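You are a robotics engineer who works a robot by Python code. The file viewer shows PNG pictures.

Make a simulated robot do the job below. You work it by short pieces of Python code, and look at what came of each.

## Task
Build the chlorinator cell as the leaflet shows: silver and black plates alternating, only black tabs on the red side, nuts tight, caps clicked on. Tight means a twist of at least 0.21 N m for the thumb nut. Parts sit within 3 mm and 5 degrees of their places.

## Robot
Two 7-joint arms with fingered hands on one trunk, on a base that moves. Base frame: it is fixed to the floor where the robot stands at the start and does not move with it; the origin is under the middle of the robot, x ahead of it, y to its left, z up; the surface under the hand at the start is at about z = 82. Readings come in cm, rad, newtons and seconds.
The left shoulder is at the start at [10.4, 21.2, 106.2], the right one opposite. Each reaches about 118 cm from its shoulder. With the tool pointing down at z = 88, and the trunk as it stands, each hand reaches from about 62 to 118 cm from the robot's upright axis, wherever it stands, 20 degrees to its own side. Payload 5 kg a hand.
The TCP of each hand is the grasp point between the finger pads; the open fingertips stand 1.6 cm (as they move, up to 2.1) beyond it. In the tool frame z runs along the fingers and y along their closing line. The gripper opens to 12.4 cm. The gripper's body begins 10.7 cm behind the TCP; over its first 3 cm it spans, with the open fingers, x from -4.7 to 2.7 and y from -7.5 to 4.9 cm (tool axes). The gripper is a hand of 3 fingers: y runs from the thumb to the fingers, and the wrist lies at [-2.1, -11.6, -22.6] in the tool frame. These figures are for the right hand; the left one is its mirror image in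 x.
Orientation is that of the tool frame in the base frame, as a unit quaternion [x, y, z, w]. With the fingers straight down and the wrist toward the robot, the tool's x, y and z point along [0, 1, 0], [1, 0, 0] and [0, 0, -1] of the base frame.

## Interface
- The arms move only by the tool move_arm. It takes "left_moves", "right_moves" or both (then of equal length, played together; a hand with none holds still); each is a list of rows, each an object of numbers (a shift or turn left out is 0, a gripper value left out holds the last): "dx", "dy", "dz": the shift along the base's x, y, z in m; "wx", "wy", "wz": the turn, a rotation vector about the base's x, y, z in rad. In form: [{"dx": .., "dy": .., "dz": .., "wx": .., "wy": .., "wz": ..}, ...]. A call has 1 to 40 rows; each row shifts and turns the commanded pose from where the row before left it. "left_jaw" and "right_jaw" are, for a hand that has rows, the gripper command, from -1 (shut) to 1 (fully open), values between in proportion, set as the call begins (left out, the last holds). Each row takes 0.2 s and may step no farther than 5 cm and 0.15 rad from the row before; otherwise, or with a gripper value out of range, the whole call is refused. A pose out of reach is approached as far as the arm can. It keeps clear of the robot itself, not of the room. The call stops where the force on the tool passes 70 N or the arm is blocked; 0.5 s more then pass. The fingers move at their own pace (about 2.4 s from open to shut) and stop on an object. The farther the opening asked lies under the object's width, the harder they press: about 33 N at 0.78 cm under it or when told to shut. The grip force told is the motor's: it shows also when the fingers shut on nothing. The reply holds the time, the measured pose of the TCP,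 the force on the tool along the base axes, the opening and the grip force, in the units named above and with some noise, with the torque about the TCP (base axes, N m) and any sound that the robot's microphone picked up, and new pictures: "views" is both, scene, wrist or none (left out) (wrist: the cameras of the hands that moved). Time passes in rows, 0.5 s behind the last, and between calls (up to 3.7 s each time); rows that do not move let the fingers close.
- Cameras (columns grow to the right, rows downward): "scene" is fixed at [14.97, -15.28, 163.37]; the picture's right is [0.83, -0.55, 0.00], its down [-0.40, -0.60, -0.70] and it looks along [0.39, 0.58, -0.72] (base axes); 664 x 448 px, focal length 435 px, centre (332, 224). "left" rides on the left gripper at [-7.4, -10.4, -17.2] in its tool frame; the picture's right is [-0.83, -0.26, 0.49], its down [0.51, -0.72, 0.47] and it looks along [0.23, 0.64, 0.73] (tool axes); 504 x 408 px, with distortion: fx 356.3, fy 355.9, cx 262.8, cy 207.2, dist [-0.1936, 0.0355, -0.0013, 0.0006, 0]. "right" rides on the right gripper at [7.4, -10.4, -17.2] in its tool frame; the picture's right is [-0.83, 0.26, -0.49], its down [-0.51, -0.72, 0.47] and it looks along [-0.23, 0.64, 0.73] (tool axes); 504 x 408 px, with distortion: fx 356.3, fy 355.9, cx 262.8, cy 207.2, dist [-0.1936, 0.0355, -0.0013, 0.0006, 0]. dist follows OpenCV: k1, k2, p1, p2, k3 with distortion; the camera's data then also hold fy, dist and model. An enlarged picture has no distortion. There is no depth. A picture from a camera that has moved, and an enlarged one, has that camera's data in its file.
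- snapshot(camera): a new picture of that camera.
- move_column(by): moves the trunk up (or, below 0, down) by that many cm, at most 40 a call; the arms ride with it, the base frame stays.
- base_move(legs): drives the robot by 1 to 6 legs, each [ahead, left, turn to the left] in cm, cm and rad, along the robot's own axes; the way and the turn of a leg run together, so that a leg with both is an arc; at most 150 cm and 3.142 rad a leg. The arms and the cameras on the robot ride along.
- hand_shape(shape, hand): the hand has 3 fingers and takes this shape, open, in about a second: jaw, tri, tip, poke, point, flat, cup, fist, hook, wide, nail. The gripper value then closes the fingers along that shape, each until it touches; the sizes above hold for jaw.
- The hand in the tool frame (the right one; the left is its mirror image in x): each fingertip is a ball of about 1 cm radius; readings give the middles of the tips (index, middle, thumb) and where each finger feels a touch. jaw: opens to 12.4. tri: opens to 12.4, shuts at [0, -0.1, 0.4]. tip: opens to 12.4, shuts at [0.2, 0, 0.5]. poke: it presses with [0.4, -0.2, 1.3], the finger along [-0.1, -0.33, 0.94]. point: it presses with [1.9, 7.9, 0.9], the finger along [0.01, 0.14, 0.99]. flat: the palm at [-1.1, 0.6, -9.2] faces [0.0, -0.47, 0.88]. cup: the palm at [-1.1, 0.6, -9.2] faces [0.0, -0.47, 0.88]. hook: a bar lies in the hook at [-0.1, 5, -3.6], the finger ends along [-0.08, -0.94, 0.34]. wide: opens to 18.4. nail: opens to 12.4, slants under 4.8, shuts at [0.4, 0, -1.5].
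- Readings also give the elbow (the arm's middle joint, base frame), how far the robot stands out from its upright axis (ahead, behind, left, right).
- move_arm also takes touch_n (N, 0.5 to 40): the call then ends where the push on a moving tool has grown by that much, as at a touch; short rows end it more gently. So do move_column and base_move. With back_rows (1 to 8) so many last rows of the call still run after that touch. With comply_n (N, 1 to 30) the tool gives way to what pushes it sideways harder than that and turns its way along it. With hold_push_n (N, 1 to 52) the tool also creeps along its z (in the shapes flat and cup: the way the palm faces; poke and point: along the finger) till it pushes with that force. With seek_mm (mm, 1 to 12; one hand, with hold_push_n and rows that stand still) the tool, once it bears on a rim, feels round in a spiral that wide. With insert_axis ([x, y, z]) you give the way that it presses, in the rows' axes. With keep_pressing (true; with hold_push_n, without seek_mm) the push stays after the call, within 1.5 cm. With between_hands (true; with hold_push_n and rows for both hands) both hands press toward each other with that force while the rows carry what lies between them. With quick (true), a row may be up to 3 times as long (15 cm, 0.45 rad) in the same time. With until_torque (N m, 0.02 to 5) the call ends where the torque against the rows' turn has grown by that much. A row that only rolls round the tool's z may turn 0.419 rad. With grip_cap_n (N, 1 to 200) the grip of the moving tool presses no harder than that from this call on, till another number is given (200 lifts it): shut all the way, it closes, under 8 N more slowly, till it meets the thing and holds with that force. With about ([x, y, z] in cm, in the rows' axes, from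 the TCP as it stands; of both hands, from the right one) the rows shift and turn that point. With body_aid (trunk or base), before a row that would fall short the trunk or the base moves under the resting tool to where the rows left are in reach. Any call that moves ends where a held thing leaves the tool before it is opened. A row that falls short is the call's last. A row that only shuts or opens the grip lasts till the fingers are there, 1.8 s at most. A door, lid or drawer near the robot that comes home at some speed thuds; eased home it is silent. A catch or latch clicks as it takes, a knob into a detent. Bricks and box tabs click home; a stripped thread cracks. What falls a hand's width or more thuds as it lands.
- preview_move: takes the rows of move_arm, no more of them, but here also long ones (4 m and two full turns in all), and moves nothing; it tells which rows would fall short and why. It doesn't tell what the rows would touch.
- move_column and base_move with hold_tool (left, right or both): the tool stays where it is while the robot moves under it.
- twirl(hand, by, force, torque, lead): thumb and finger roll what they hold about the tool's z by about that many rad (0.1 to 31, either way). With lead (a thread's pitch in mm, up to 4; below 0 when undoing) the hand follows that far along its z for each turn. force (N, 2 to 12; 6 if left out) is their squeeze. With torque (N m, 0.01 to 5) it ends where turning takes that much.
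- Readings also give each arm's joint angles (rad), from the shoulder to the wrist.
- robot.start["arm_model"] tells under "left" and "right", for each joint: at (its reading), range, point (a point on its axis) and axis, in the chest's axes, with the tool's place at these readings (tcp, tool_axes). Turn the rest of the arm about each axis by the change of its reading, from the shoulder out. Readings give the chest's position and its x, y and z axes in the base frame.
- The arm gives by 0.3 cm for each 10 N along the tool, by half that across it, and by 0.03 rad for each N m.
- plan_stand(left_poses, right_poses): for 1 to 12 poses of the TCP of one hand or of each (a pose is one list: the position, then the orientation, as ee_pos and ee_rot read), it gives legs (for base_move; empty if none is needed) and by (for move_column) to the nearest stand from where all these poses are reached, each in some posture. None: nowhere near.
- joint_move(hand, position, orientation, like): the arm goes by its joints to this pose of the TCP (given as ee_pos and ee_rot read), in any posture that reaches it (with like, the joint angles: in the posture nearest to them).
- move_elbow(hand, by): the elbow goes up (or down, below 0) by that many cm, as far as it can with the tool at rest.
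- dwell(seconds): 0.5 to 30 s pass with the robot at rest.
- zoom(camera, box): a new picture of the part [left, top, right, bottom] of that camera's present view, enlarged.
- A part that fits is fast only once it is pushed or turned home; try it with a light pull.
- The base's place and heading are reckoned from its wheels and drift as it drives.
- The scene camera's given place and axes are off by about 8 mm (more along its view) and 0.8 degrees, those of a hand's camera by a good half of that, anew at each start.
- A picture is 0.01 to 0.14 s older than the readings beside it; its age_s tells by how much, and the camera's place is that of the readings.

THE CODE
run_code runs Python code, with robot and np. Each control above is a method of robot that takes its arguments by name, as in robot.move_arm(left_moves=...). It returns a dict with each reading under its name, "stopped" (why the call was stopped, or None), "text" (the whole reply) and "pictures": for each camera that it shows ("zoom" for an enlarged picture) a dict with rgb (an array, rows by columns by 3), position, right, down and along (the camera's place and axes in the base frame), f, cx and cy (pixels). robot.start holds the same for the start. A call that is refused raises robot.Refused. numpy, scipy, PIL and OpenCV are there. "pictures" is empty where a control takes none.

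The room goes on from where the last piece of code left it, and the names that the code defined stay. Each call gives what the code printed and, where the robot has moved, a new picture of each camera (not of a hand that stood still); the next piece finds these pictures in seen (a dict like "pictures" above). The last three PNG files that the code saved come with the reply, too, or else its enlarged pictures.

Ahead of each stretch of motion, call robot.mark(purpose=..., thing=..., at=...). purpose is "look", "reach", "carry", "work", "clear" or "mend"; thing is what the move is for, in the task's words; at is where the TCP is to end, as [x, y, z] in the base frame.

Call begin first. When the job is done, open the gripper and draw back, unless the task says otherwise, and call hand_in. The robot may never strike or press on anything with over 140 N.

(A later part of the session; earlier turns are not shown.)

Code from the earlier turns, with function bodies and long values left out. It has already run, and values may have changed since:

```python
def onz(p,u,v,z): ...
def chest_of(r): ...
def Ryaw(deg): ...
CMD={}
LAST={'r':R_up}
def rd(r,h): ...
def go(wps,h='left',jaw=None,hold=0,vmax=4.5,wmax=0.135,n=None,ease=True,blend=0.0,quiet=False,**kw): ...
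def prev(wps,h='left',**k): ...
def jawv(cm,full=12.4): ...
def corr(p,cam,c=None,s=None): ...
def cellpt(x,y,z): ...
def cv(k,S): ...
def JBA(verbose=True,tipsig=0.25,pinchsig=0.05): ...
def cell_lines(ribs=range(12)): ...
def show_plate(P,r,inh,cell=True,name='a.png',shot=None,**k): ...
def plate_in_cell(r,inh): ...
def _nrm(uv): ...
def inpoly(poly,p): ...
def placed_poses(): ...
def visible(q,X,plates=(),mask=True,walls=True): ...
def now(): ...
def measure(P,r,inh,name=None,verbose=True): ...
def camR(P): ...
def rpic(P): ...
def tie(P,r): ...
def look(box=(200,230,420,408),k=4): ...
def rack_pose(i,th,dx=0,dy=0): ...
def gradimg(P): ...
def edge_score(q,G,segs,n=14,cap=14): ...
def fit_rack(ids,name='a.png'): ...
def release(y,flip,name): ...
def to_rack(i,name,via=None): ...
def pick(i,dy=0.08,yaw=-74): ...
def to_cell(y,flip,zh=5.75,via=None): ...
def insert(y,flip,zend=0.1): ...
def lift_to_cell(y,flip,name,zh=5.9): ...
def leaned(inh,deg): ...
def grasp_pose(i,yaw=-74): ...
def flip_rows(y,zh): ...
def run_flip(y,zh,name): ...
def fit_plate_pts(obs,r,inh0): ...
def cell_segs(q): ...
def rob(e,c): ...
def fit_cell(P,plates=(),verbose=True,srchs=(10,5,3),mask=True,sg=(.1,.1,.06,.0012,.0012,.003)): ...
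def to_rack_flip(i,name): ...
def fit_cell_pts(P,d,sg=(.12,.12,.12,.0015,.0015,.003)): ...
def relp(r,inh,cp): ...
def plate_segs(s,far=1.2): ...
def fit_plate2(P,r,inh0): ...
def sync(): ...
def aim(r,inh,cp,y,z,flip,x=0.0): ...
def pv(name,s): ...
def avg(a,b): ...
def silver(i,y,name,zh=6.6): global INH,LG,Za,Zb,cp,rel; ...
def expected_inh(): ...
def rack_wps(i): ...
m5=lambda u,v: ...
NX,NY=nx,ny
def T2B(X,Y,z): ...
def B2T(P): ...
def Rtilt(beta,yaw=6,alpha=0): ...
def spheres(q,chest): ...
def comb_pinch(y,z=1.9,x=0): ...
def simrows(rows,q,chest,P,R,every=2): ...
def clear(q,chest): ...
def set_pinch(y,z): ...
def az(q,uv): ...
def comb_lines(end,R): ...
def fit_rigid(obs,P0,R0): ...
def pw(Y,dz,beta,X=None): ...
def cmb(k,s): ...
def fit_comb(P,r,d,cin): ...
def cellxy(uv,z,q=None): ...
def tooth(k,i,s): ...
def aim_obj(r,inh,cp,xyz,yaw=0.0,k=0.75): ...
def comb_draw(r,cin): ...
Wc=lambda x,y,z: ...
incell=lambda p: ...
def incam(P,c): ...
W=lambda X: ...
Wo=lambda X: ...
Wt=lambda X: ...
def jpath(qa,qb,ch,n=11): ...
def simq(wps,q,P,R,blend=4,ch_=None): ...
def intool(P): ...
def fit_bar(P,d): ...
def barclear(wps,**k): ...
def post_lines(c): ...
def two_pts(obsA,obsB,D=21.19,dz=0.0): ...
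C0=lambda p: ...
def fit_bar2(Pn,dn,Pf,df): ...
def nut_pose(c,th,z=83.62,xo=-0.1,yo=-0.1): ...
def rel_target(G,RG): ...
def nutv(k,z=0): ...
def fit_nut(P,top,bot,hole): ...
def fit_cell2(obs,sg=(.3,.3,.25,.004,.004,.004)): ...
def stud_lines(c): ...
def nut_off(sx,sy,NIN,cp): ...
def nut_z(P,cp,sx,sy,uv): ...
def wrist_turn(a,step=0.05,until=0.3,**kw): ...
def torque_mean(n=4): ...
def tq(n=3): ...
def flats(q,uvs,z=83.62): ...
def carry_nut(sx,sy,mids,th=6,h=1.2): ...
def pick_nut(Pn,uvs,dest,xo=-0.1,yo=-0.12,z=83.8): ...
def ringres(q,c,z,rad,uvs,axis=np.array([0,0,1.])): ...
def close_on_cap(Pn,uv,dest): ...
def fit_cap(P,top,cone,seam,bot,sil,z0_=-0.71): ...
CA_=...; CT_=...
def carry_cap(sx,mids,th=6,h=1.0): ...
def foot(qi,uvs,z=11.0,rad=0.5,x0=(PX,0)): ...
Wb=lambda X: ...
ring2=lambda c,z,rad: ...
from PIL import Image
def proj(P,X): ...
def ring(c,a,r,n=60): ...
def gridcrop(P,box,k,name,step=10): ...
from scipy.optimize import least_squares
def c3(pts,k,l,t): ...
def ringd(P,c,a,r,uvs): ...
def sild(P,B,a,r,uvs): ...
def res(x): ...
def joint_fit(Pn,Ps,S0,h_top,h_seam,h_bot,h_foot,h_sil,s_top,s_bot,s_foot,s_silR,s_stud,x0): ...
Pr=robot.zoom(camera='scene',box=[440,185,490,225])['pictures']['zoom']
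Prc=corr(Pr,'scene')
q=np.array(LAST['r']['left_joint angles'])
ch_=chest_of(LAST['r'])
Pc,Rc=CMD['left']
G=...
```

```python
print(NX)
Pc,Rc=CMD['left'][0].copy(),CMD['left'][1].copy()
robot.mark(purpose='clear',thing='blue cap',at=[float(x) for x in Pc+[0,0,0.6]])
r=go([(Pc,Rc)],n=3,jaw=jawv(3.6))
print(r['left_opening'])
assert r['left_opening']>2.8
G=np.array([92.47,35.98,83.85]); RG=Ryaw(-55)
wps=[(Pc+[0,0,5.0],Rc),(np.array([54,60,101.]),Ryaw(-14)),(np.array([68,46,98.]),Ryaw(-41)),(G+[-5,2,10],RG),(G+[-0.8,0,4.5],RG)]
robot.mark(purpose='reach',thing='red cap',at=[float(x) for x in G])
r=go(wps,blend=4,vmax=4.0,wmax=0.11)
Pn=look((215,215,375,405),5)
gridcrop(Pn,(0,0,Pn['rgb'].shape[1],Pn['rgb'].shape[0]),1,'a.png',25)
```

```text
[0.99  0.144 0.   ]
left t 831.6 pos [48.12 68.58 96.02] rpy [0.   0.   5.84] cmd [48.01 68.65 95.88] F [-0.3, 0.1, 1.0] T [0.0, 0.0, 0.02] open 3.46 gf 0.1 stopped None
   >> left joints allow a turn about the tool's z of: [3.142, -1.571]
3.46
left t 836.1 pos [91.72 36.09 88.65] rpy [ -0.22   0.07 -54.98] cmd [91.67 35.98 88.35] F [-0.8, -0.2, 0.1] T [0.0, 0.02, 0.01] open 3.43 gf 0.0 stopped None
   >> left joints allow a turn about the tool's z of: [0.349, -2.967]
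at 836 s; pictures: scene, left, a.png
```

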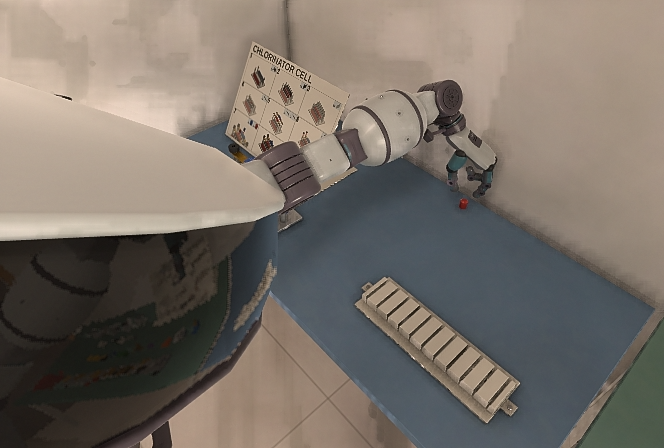

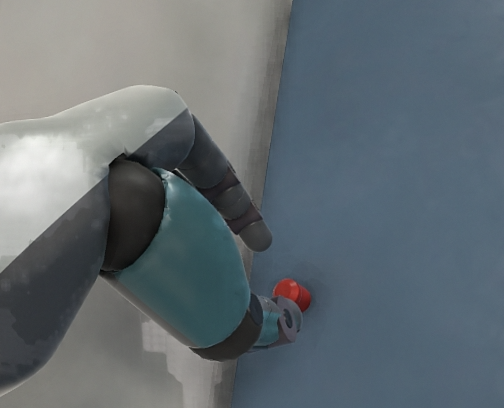

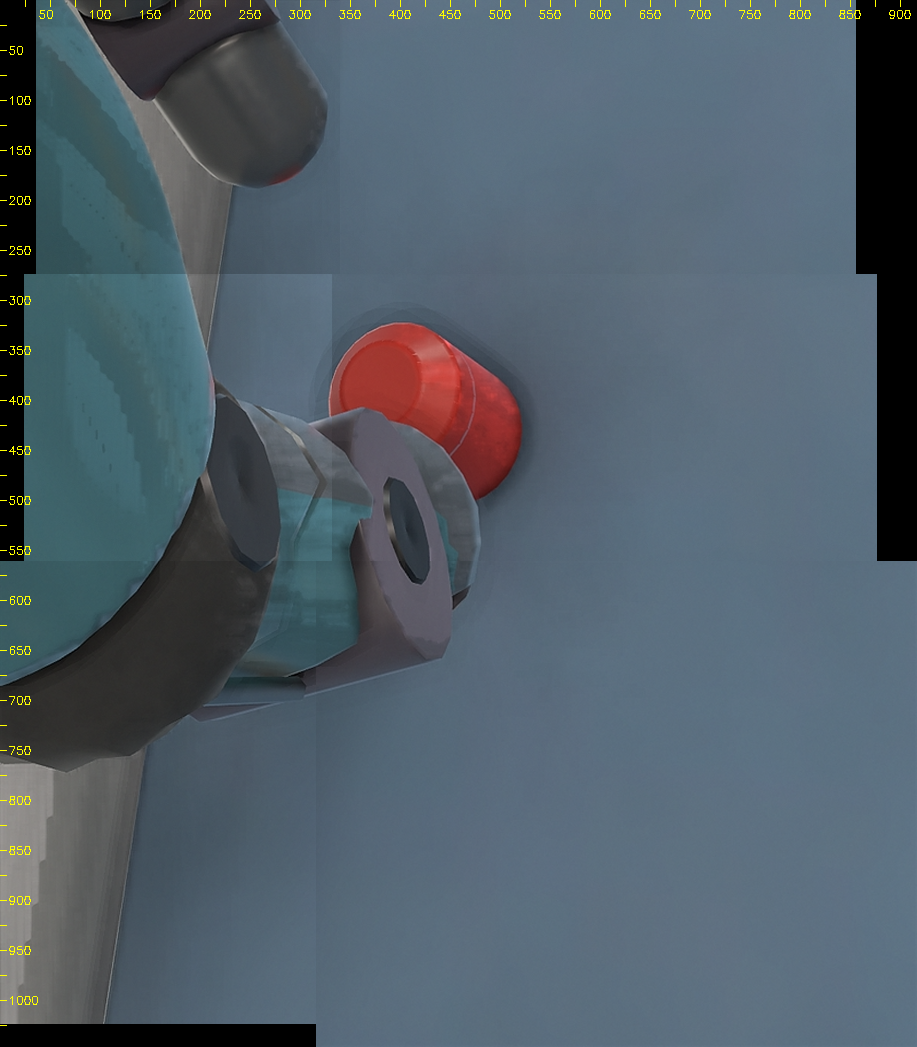

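```python
qn=corr(Pn,'left')
pt=onz(qn,380.5,385,84.5); print(pt, onz(Pn,380.5,385,84.5))
print(rd(LAST['r'],'left'), CMD['left'][0])
gridcrop(Pn,(310,300,550,520),4,'a.png',10)
Pw=robot.zoom(camera='scene',box=[410,80,530,225])['pictures']['zoom']
Image.fromarray(Pw['rgb']).save('b.png')
print(clear(np.array(LAST['r']['left_joint angles']),chest_of(LAST['r'])))
```

```text
[92.547 36.167 84.5  ] [92.2   35.711 84.5  ]
(array([91.72, 36.09, 88.65]), array([[ 0.819,  0.574, -0.004],
       [ 0.574, -0.819, -0.001],
       [-0.004, -0.001, -1.   ]])) [91.67 35.98 88.35]
leaf 11.1 fore13 | wall 1.5 palm2 | table 8.6 pip | cell 10.4 fore42
at 836 s; pictures: a.png, b.png
```

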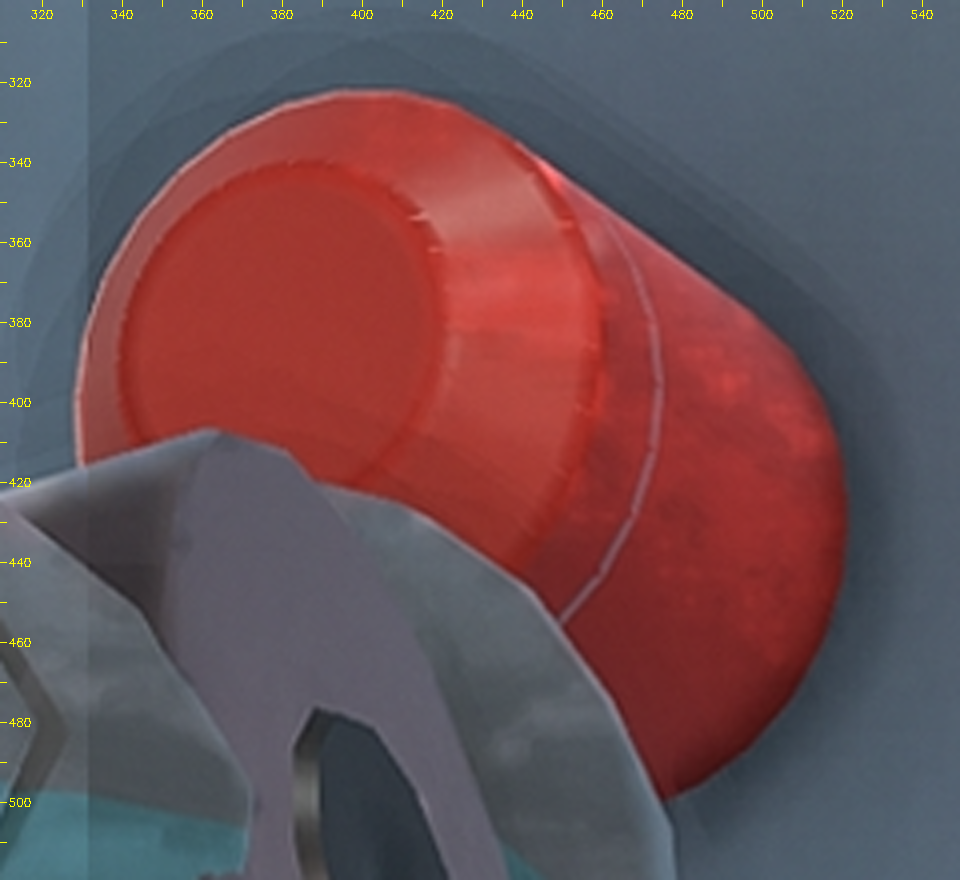

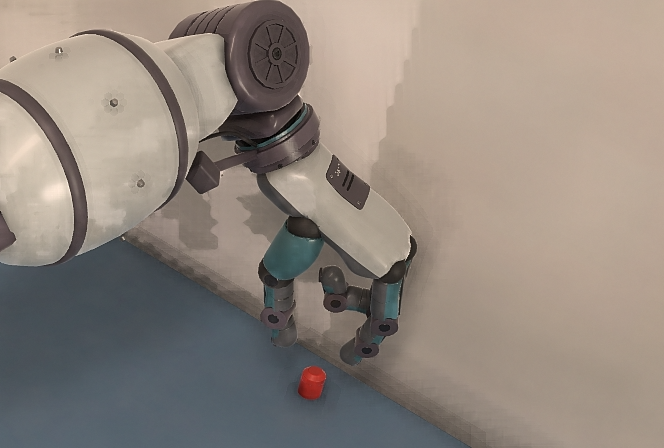

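```python
pr_=rd(LAST['r'],'left')[0]; off=pr_-CMD['left'][0]
T=np.array([92.62,36.27,83.95])-off*[1,1,0.7]
print(T)
robot.mark(purpose='reach',thing='red cap',at=[92.62,36.27,83.9])
r=go([(T+[0,0,2.6],RG),(T,RG)],blend=0.8,vmax=0.6,touch_n=4)
Pn=look((215,215,325,345),6)
gridcrop(Pn,(195,200,545,500),3,'a.png')
Pw=robot.zoom(camera='scene',box=[425,135,515,225])['pictures']['zoom']
Image.fromarray(Pw['rgb']).save('b.png')
print(r['left_fingertips'])
```

```text
[92.57 36.16 83.74]
left t 838.6 pos [92.7  36.27 83.83] rpy [ -0.07   0.14 -54.98] cmd [92.57 36.16 83.74] F [0.3, 0.6, -0.4] T [0.02, 0.0, 0.02] open 3.43 gf 0.0 stopped None
   >> left joints allow a turn about the tool's z of: [0.175, -2.793]
[[-0.07, 2.77, 0.58], [1.29, -0.51, -5.71], [0.06, -2.86, 0.35]]
at 839 s; pictures: scene, left, a.png, b.png
```

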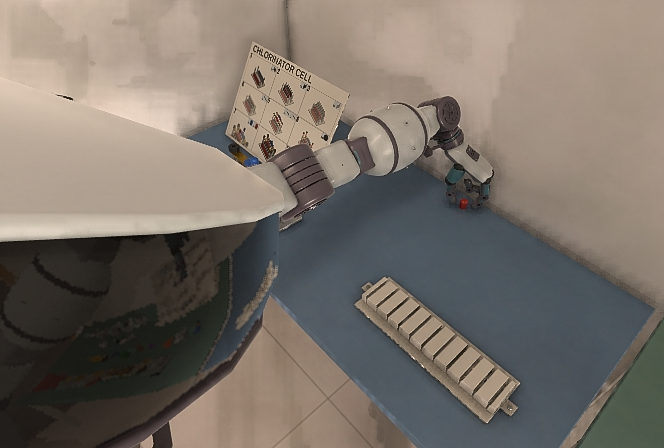

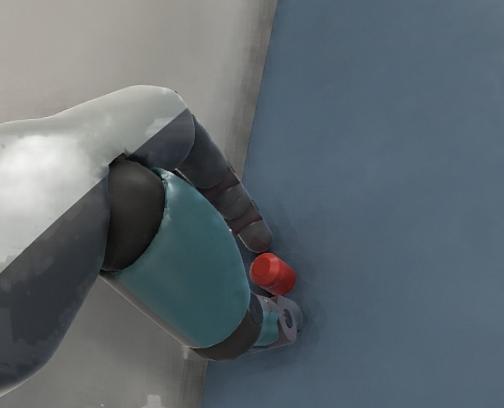

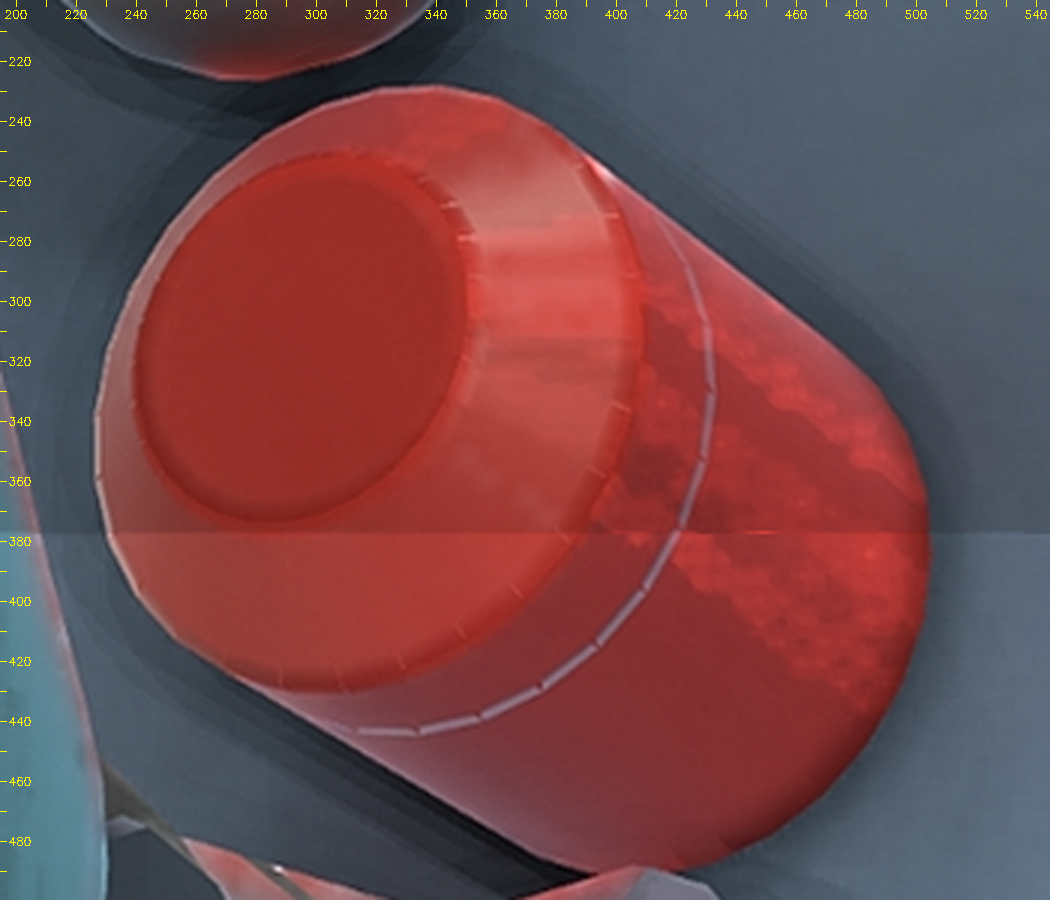

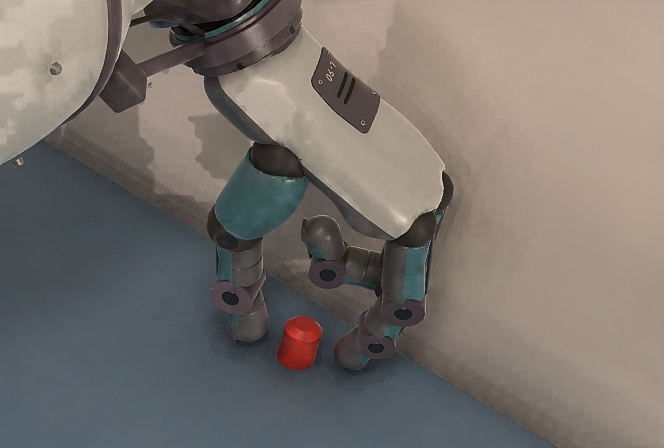

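```python
qn=corr(Pn,'left'); pt,Rt=rd(LAST['r'],'left')
c=onz(qn,296,312,84.5); print(c, Rt.T@(c-pt))
print(CT_)
```

```text
[92.487 36.215 84.5  ] [-0.206 -0.079 -0.67 ]
[-0.106  0.046 -0.673]
at 839 s; pictures: none, as the robot has not moved
```

```python
P_,R_=CMD['left'][0].copy(),CMD['left'][1].copy()
robot.mark(purpose='reach',thing='red cap',at=[92.56,36.3,83.85])
r=go([(P_+R_@np.array([-0.08,-0.11,0]),R_)],n=1,hold=9,jaw=-1,grip_cap_n=6)
print(r['left_fingertips'], r['left_opening'])
Pn=look((215,215,325,345),6)
gridcrop(Pn,(195,200,545,500),3,'a.png')
```

```text
left t 840.8 pos [92.56 36.39 83.64] rpy [ -0.07   0.14 -54.98] cmd [92.441 36.204 83.74 ] F [0.9, 0.2, -1.2] T [0.02, -0.04, 0.04] open 1.61 gf 5.8 stopped None
   >> left_touch: [[-0.11, 0.74, 0.53], -, [-0.18, -1.17, 0.15]]
   >> left joints allow a turn about the tool's z of: [0.175, -2.793]
[[-0.28, 1.5, 0.42], [1.23, -0.47, -7.01], [0.0, -2.09, 0.29]] 1.61
at 841 s; pictures: scene, left, a.png
```

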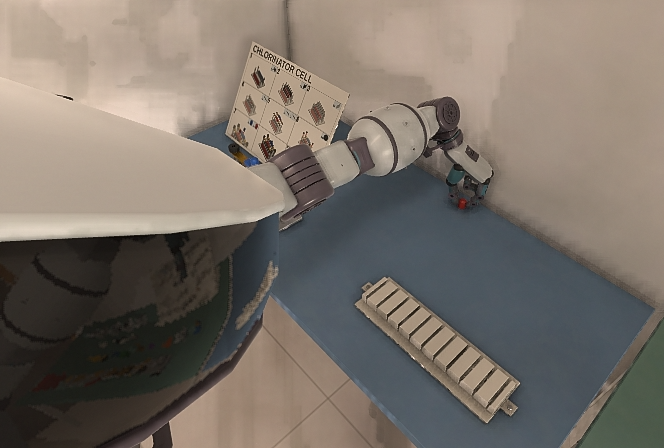

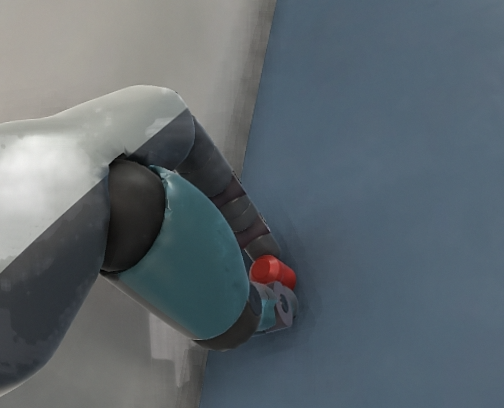

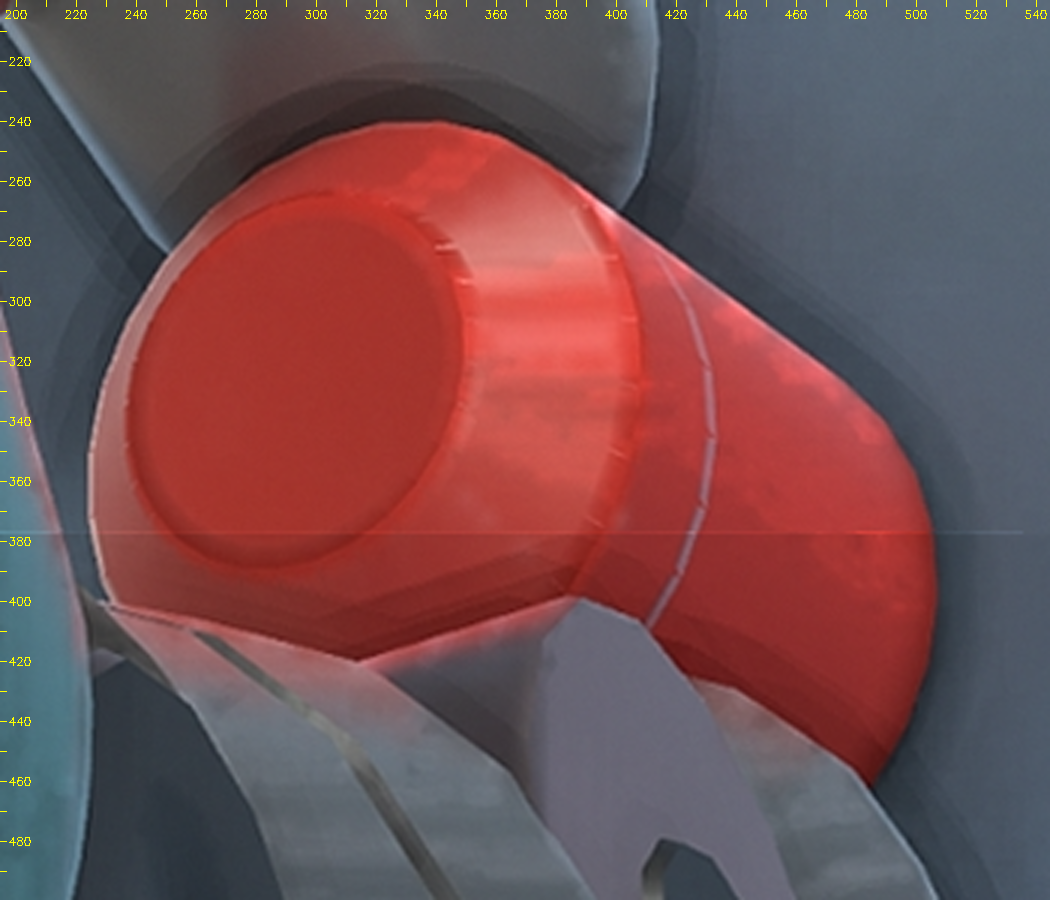

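```python
CT_blue,CA_blue=CT_.copy(),CA_.copy()
def fitcap2(Pt,top,seam,bot,sil,x0,prior=None):
    def res(x):
        T=x[:3]; a=np.array([x[3],x[4],1.]);a/=np.linalg.norm(a)
        o=list(ringd(Pt,T,a,0.655,top)/1.5)+list(ringd(Pt,T+0.94*a,a,1.01,seam))+list(ringd(Pt,T+2.49*a,a,1.01,bot))+list(sild(Pt,T,a,1.01,sil))
        if prior is not None: o+=list((x-prior[0])/prior[1])
        return np.array(o)
    s=least_squares(res,x0,x_scale=0.1,method='lm'); print(np.round(s.x,3),np.sqrt(np.mean(s.fun**2)))
    a=np.array([s.x[3],s.x[4],1.]); return s.x[:3],a/np.linalg.norm(a)
top=c3([(335,190),(400,203),(450,250),(472,320),(455,425),(400,505),(330,555),(255,571),(180,548),(130,470),(128,385),(175,280),(255,212)],3,195,200)
seam=c3([(668,265),(692,310),(707,367),(712,435),(704,503),(682,570),(652,625)],3,195,200)
bot=c3([(842,380),(885,420),(916,470),(933,535),(937,600),(926,670),(902,735),(874,785)],3,195,200)
sil=c3([(660,246),(720,291),(790,342)],3,195,200)
Pt=intool(corr(Pn,'left'))
print(Pt['position'], intool(Pn)['position'])
CT_,CA_=fitcap2(Pt,top,seam,bot,sil,np.array([-0.15,-0.2,-0.8,0,0]),prior=(np.array([-0.15,-0.25,-0.8,0,0]),np.array([0.2,0.1,0.1,0.02,0.02])))
print('bottom',CT_+2.49*CA_)
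Pc,Rc=CMD['left'][0].copy(),CMD['left'][1].copy()
Rn=Ryaw(6); S1=cellpt(-3.40,0.05,12.39); print(S1)
Pt_=S1+[0,0,1.2]-Rn@(CT_+2.49*CA_)
wps=[(Pc+[-0.3,0,3.0],Rc),(np.array([85,38,93.]),Ryaw(-48)),(np.array([68,46,98.5]),Ryaw(-34)),(np.array([48,60,102.]),Ryaw(-6)),(Pt_+[0,0,2.8],Rn),(Pt_,Rn)]
print(Pt_)
simq(wps,np.array(LAST['r']['left_joint angles']),Pc,Rc,blend=2.5,ch_=chest_of(LAST['r']))
prev(wps)
```

```text
[ -5.929 -10.171 -16.303] [ -6.598 -10.337 -16.744]
[ 0.657  0.049 -0.001 -0.018 -0.022] 2.0459113804008138
bottom [ 0.612 -0.007  2.488]
[41.272 67.896 95.259]
[41.343 67.289 98.947]
  end q [-0.26  0.84  0.95  2.05  1.14 -1.34 -0.05] elbow [-10.  59. 105.] min clear leaf/wall/table/cell [9.8 0.8 5.3 4.9] margin 0.44 max step 0.25 rows 18
every row is in reach
left fingertips at the last pose, as now bent (base frame): [[43.0, 67.3, 98.6], [40.9, 68.6, 106.0], [39.4, 67.2, 98.8]]
at 841 s; pictures: scene
```

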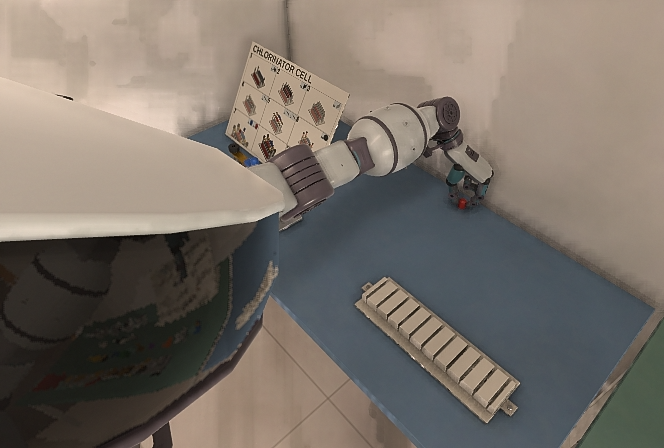

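```python
Pt=intool(Pn)
CT_,CA_=fitcap2(Pt,top,seam,bot,sil,np.array([-0.15,-0.2,-0.8,0,0]),prior=(np.array([-0.15,-0.25,-0.8,0,0]),np.array([0.1,0.05,0.05,0.02,0.02])))
print('bottom',CT_+2.49*CA_)
qn=corr(Pn,'left'); pt,Rt=rd(LAST['r'],'left')
c=onz(qn,294.5,326.5,84.5); print(c, Rt.T@(c-pt))
```

```text
[-0.07  -0.104 -0.564 -0.02  -0.014] 1.7764475061617946
bottom [-0.119 -0.14   1.925]
[92.191 36.528 84.5  ] [-0.224 -0.327 -0.859]
at 841 s; pictures: none, as the robot has not moved
```

```python
CB_=np.array([-0.18,-0.28,1.68])
Pt_=S1+[0,0,1.0]-Rn@CB_
wps=[(Pc+[-0.3,0,3.0],Rc),(np.array([85,38,93.]),Ryaw(-48)),(np.array([68,46,98.5]),Ryaw(-34)),(np.array([48,60,102.]),Ryaw(-6)),(Pt_+[0,0,2.8],Rn),(Pt_,Rn)]
print(Pt_)
robot.mark(purpose='carry',thing='red cap',at=[float(x) for x in Pt_-[0,0,2.4]])
r=go(wps,blend=2.0,vmax=3.6,wmax=0.10)
print(r['left_fingertips'], r['left_opening'])
Pn=look((215,215,345,365),6)
gridcrop(Pn,(195,200,645,600),2,'a.png')
Ps=robot.zoom(camera='scene',box=[200,125,274,200])['pictures']['zoom']
Image.fromarray(Ps['rgb']).save('b.png')
```

```text
[41.531 68.105 97.939]
left t 845.7 pos [41.7  68.33 98.05] rpy [-0.01 -0.16  5.84] cmd [41.531 68.105 97.939] F [0.7, 0.4, -0.1] T [-0.01, 0.01, -0.01] open 1.42 gf 6.4 stopped None
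   >> left_touch: [[-0.12, 0.81, 0.39], -, [-0.13, -1.06, 0.2]]
   >> left joints allow a turn about the tool's z of: [3.142, -1.396]
[[-0.35, 1.48, 0.57], [1.25, -0.3, -7.2], [-0.09, -1.93, 0.33]] 1.42
at 846 s; pictures: scene, left, a.png, b.png
```

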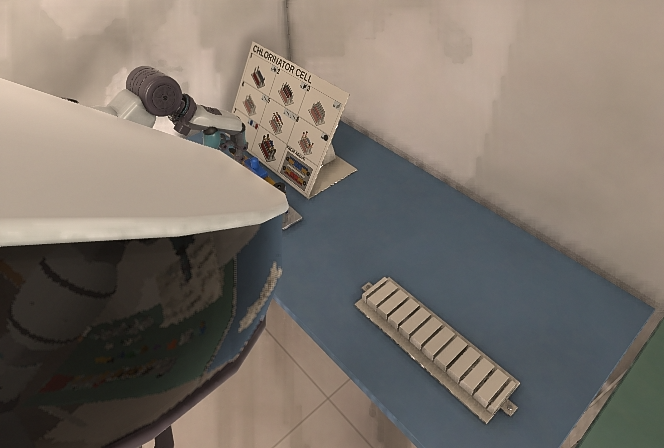

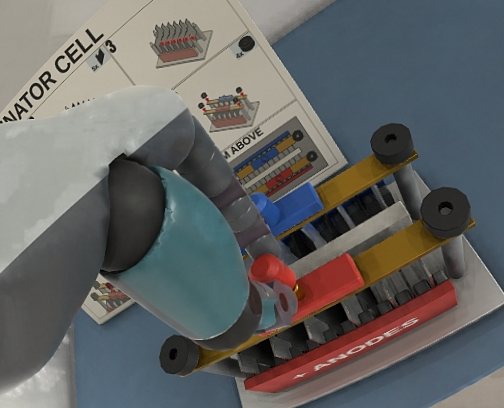

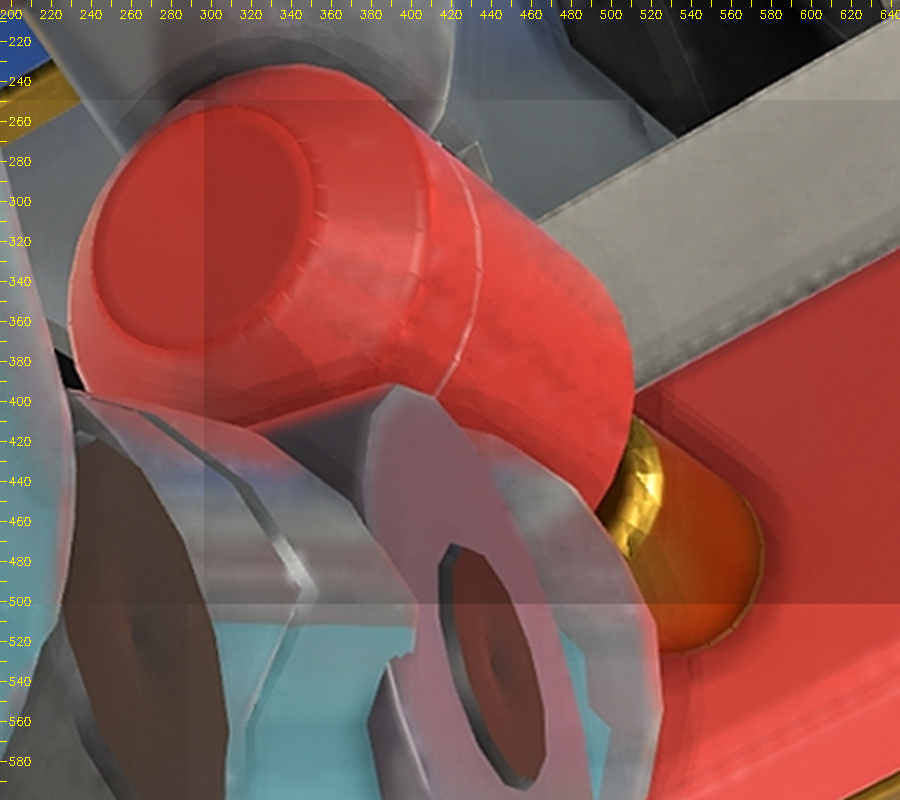

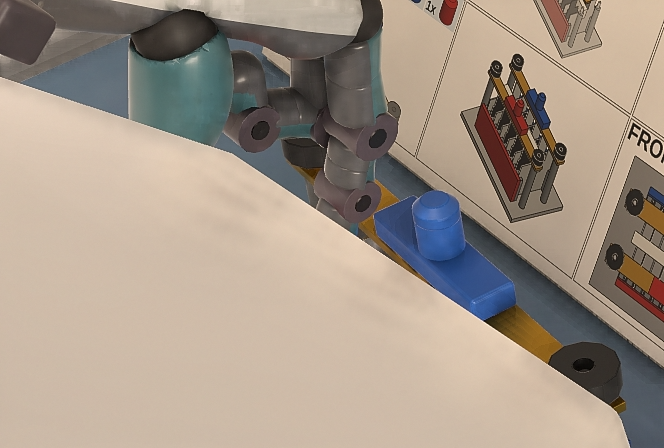

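```python
import glob,os
fs=sorted(glob.glob('*.png'),key=os.path.getmtime)
print(os.getcwd(),len(fs),fs[-90:])
```

```text
/workdir/runs/start0 5 ['sc.png', 'lf.png', 'c.png', 'a.png', 'b.png']
at 846 s; pictures: none, as the robot has not moved
```

```python
def hand_fit(Pn,ez,h_top,h_seam,h_bot,h_foot,h_sil,zfoot=93.869,a0=(0.03,0.03),sa=0.03):
    ph=np.array(onz(Pn,*np.mean(h_foot,0),zfoot))+[0.1,0.35,0]
    def res(x):
        e=np.array([x[0],x[1],ez]); a=np.array([x[2],x[3],1.0]);a/=np.linalg.norm(a)
        Sh=ph+np.array([x[4],x[5],0]); rs,rt,H,hs,R_=x[6:11]; B=Sh+e
        o=list(ringd(Pn,B+H*a,a,rt,h_top)/1.5)+list(ringd(Pn,B+hs*a,a,R_,h_seam))+list(ringd(Pn,B,a,R_,h_bot))+list(ringd(Pn,Sh,[0,0,1.],rs,h_foot))+list(sild(Pn,B,a,R_,h_sil))
        o+=[(rs-0.493)/0.005,(R_-1.012)/0.01,(H-2.485)/0.02,(hs-1.535)/0.02,(x[2]-a0[0])/sa,(x[3]-a0[1])/sa]
        return np.array(o)
    s=least_squares(res,np.array([0,0,0.03,0.03,0,0,0.493,0.65,2.485,1.535,1.012]),x_scale=0.1,method='lm')
    print(ez,np.round(s.x,3),'foot',np.round(ph[:2]+s.x[4:6],2),np.sqrt(np.mean(s.fun**2)))
    return s.x
gridcrop(Pn,(215,220,595,545),3,'a.png')
```

```text
at 846 s; pictures: a.png
```

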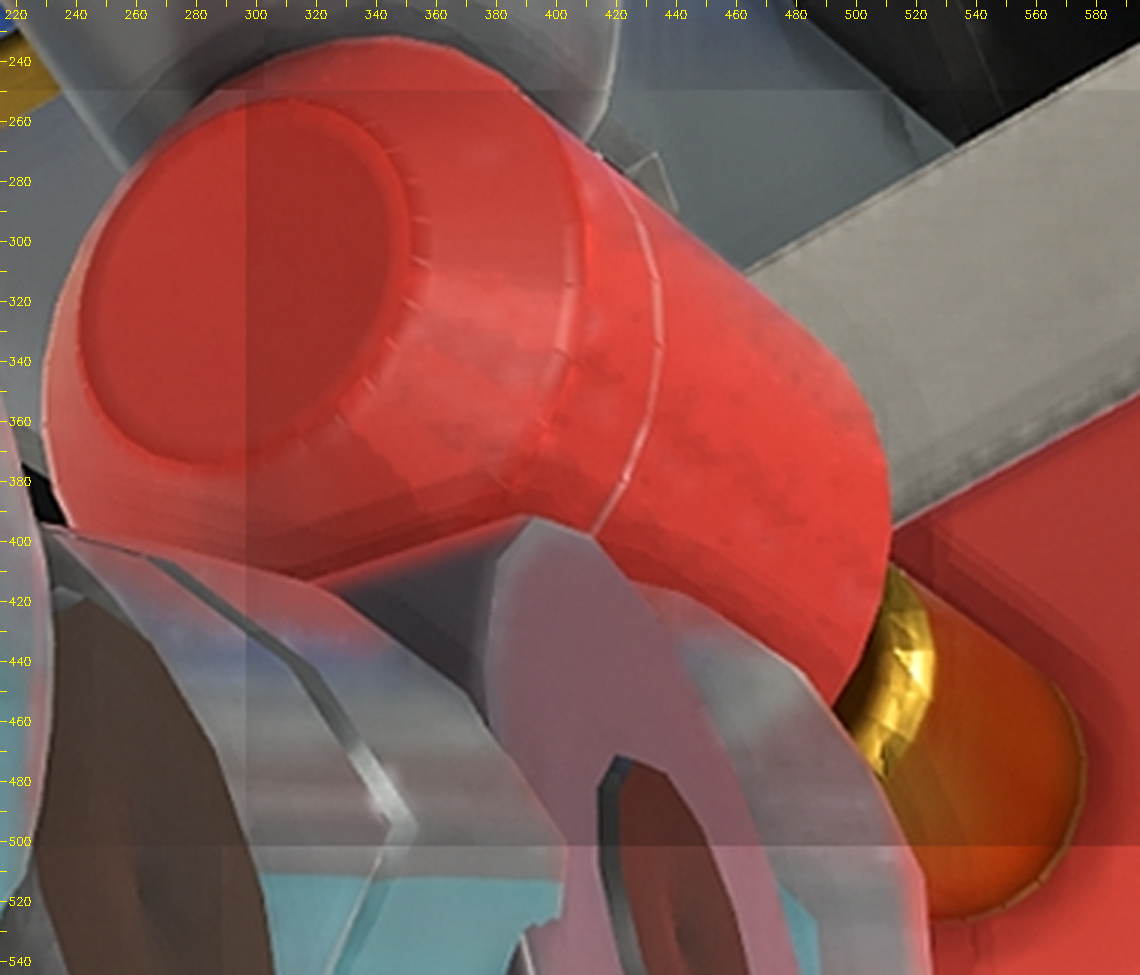

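```python
h_top=c3([(290,99),(348,113),(395,160),(415,235),(395,325),(340,405),(275,455),(205,468),(130,440),(82,360),(90,260),(140,180),(210,120)],3,215,220)
h_seam=c3([(618,178),(642,225),(657,280),(659,345),(650,415),(627,482),(595,533)],3,215,220)
h_bot=c3([(838,360),(868,402),(885,455),(891,515),(888,580),(868,645),(835,708)],3,215,220)
h_foot=c3([(1058,685),(1079,725),(1086,775),(1077,825),(1050,872),(1012,905),(968,921)],3,215,220)
h_sil=c3([(690,221),(745,272),(800,320)],3,215,220)
for ez in (1.7,1.87,2.05,2.2):
    hand_fit(Pn,ez,h_top,h_seam,h_bot,h_foot,h_sil,zfoot=93.869)
print(Pn['position'])
Pw=look((380,110,490,250),4); Image.fromarray(Pw['rgb']).save('a.png')
```

```text
1.7 [ 0.468  0.379  0.087  0.058  0.127 -0.068  0.496  0.664  2.517  1.557  1.033] foot [41.62 67.48] 1.089046059693065
1.87 [ 0.385  0.321  0.082  0.052  0.127 -0.068  0.496  0.655  2.507  1.562  1.03 ] foot [41.62 67.48] 0.99663493981598
2.05 [ 0.291  0.258  0.078  0.046  0.127 -0.068  0.496  0.647  2.496  1.566  1.026] foot [41.62 67.48] 0.9072078914251377
2.2 [ 0.217  0.206  0.074  0.041  0.127 -0.069  0.495  0.64   2.488  1.567  1.022] foot [41.62 67.48] 0.8477245370846006
[ 31.942  60.032 115.208]
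at 846 s; pictures: a.png
```

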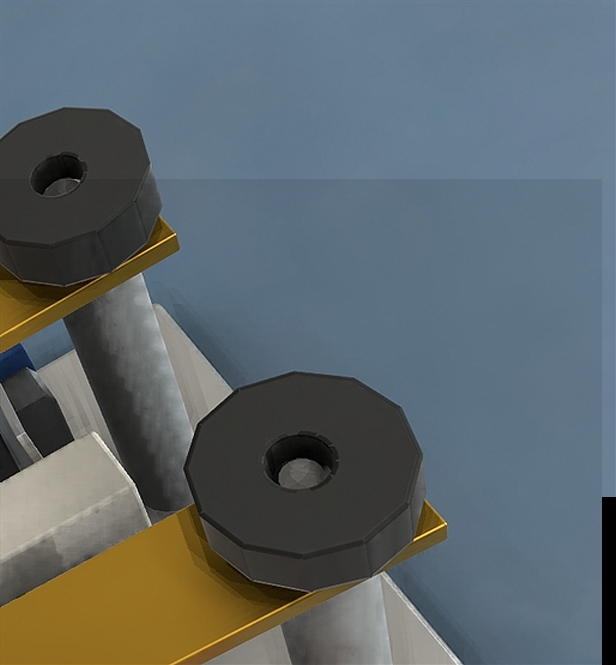

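```python
p0,R0=CMD['left'][0].copy(),CMD['left'][1].copy()
tgt=p0+np.array([-0.32,-0.29,-0.35])
robot.mark(purpose='carry',thing='red cap',at=[float(x) for x in tgt])
r=go([(p0+[-0.32,-0.29,-0.1],R0),(tgt,R0)],n=3,ease=False,grip_cap_n=15,hold=1,touch_n=3)
print(r['left_fingertips'])
Pn=look((215,215,345,365),6)
gridcrop(Pn,(215,220,595,545),3,'a.png')
```

```text
left t 846.7 pos [41.32 67.87 97.85] rpy [ 0.08 -0.09  5.84] cmd [41.211 67.815 97.589] F [-0.6, 0.2, 0.2] T [-0.01, 0.0, 0.01] open 1.42 gf 15.4 stopped None
   >> left_touch: [[-0.15, 0.8, 0.39], -, [-0.06, -1.08, 0.18]]
   >> left joints allow a turn about the tool's z of: [3.142, -1.396]
[[-0.23, 1.46, 0.47], [1.3, -0.27, -7.12], [-0.09, -1.87, 0.27]]
at 847 s; pictures: scene, left, a.png
```

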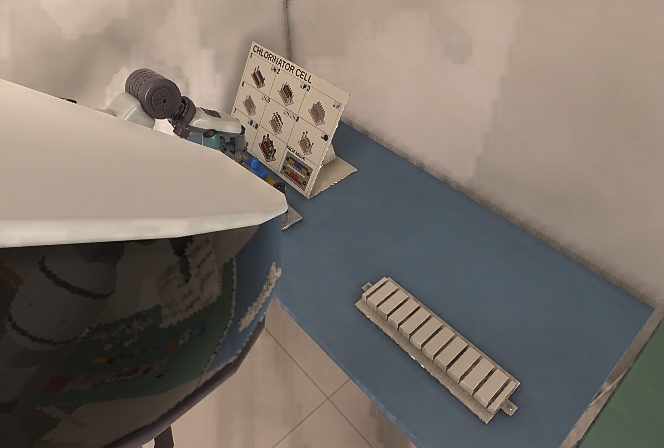

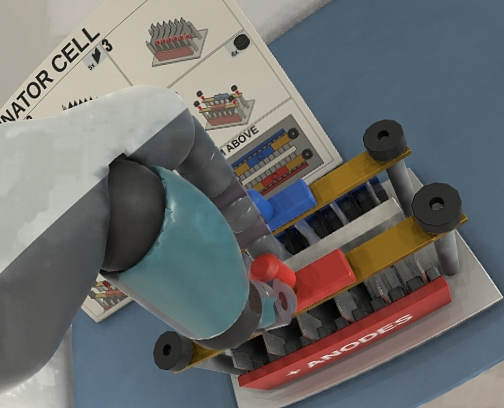

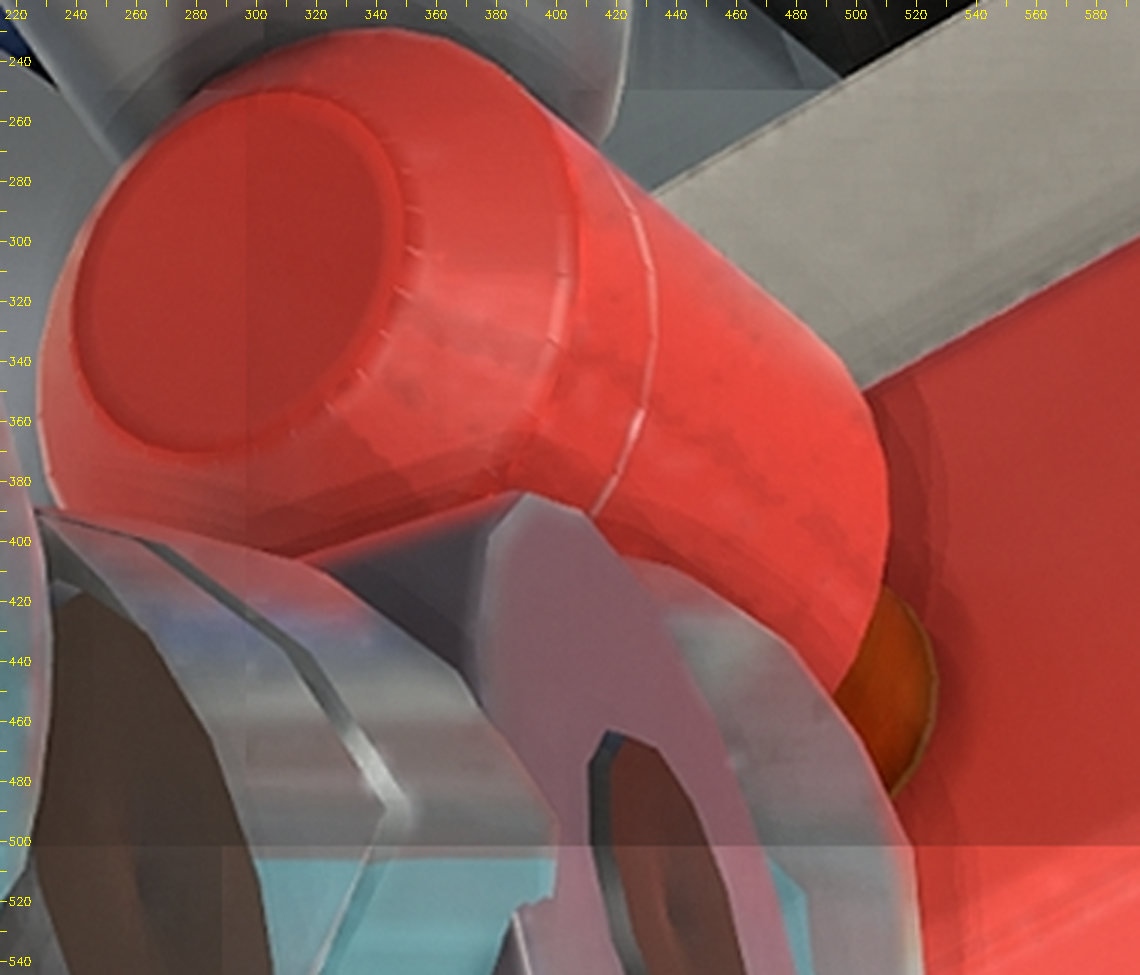

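```python
h_top=c3([(280,89),(340,103),(388,150),(406,225),(386,315),(332,395),(267,445),(197,457),(122,428),(74,350),(82,250),(132,170),(202,110)],3,215,220)
h_seam=c3([(613,170),(637,217),(651,270),(654,335),(644,405),(622,468),(596,515)],3,215,220)
h_bot=c3([(836,355),(866,397),(883,450),(889,510),(886,575),(866,640),(836,695)],3,215,220)
h_foot=c3([(895,593),(918,620),(934,655),(938,695),(928,740),(903,786)],3,215,220)
h_sil=c3([(690,222),(745,272),(800,320)],3,215,220)
for ez in (1.5,1.65,1.8):
    hand_fit(Pn,ez,h_top,h_seam,h_bot,h_foot,h_sil,zfoot=93.869)
print(Pn['position'])
```

```text
1.5 [ 0.049 -0.025  0.101  0.061 -0.025  0.06   0.493  0.667  2.528  1.559  1.035] foot [41.67 67.44] 1.0894393189677594
1.65 [-0.025 -0.081  0.096  0.057 -0.025  0.061  0.494  0.66   2.52   1.561  1.03 ] foot [41.67 67.44] 0.9925559590892303
1.8 [-0.099 -0.133  0.092  0.052 -0.025  0.06   0.493  0.653  2.51   1.564  1.026] foot [41.67 67.44] 0.9030827585710325
[ 31.587  59.548 115.011]
at 847 s; pictures: none, as the robot has not moved
```

```python
p0,R0=CMD['left'][0].copy(),CMD['left'][1].copy()
tgt=p0+np.array([0.03,0.07,-0.15])
robot.mark(purpose='carry',thing='red cap',at=[float(x) for x in tgt])
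r=go([(tgt,R0)],n=2,ease=False,touch_n=3)
Pn=look((215,215,345,365),6)
gridcrop(Pn,(215,220,595,545),3,'a.png')
```

```text
left t 847.5 pos [41.4  67.99 97.62] rpy [-0.01 -0.16  5.84] cmd [41.241 67.885 97.439] F [0.0, -0.7, -0.6] T [0.02, 0.0, 0.02] open 1.42 gf 14.8 stopped None
   >> left_touch: [[-0.2, 0.79, 0.45], -, [-0.12, -1.14, 0.13]]
   >> left joints allow a turn about the tool's z of: [3.142, -1.396]
at 847 s; pictures: scene, a.png
```

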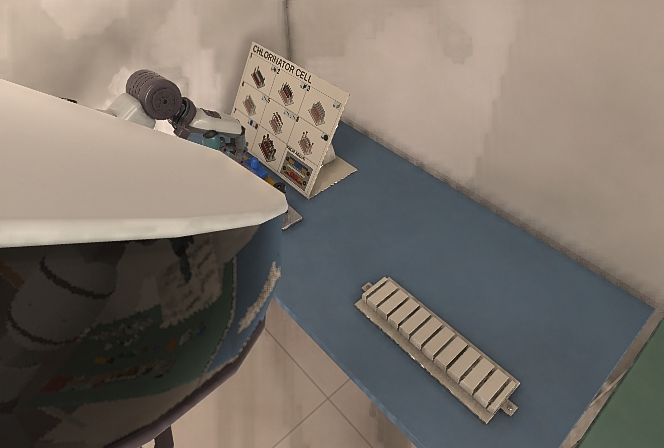

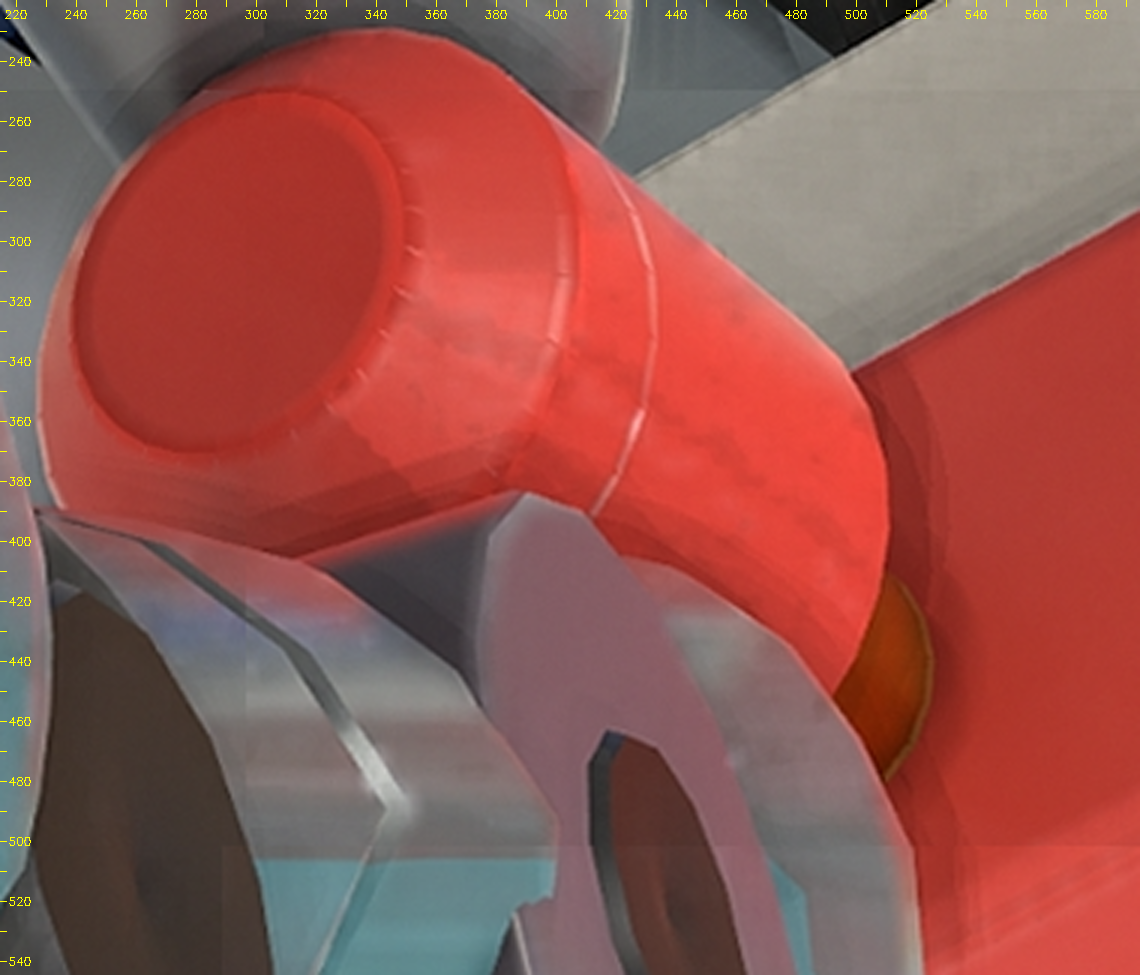

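```python
p0=CMD['left'][0].copy()
robot.mark(purpose='work',thing='red cap',at=[float(x) for x in p0+[0,0,-1.6]])
r=robot.move_arm(left_moves=[{} for _ in range(5)],hold_push_n=10,seek_mm=2)
LAST['r']=r; sync()
print('\n'.join(l for l in r['text'].split('\n') if not l.startswith('right')))
Pn=look((215,215,345,365),6)
gridcrop(Pn,(215,220,595,545),3,'a.png')
```

```text
t: 852.9
left_ee_pos: [41.49, 67.87, 96.06]
left_ee_rot: [0.67, 0.743, 0.004, 0.001]
left_contact_force: [-2.6, -0.4, 3.6]
left_mean force: [-0.21, 0.47, 3.59]
left_torque: [-0.02, -0.04, 0.0]
left_opening: 1.47
left_finger_force: 15.0
left_shape: tip
left_fingertips: [[-0.34, 1.27, 0.45], [1.3, -0.27, -7.12], [-0.09, -2.05, 0.39]]
left_touch: [[-0.21, 0.62, 0.51], -, [-0.05, -1.15, 0.18]]
left_joint angles: [-0.19, 0.77, 0.911, 2.019, 1.086, -1.346, -0.122]
left_elbow: [-9.78, 56.42, 102.18]
left joints allow a turn about the tool's z of: [3.142, -1.396]
the left tool went since the first touch: [0.08, 0.06, 0.0]
trunk travel left (down, up): [-49.7, 6.6]
robot x, y, heading: [-0.19, 0.18, -0.001]
stands out: [69.6, 26.0, 74.6, 71.8]
chest position: [3.13, 0.03, 131.59]
chest axes: [[0.9399, 0.0001, -0.3414], [0.0, 1.0, 0.0002], [0.3414, -0.0002, 0.9399]]
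heard: snap
stopped in row 5 (left hand): it sank and bears again, or is held from two sides; the commanded pose is now the measured one
at 853 s; pictures: scene, left, a.png
```

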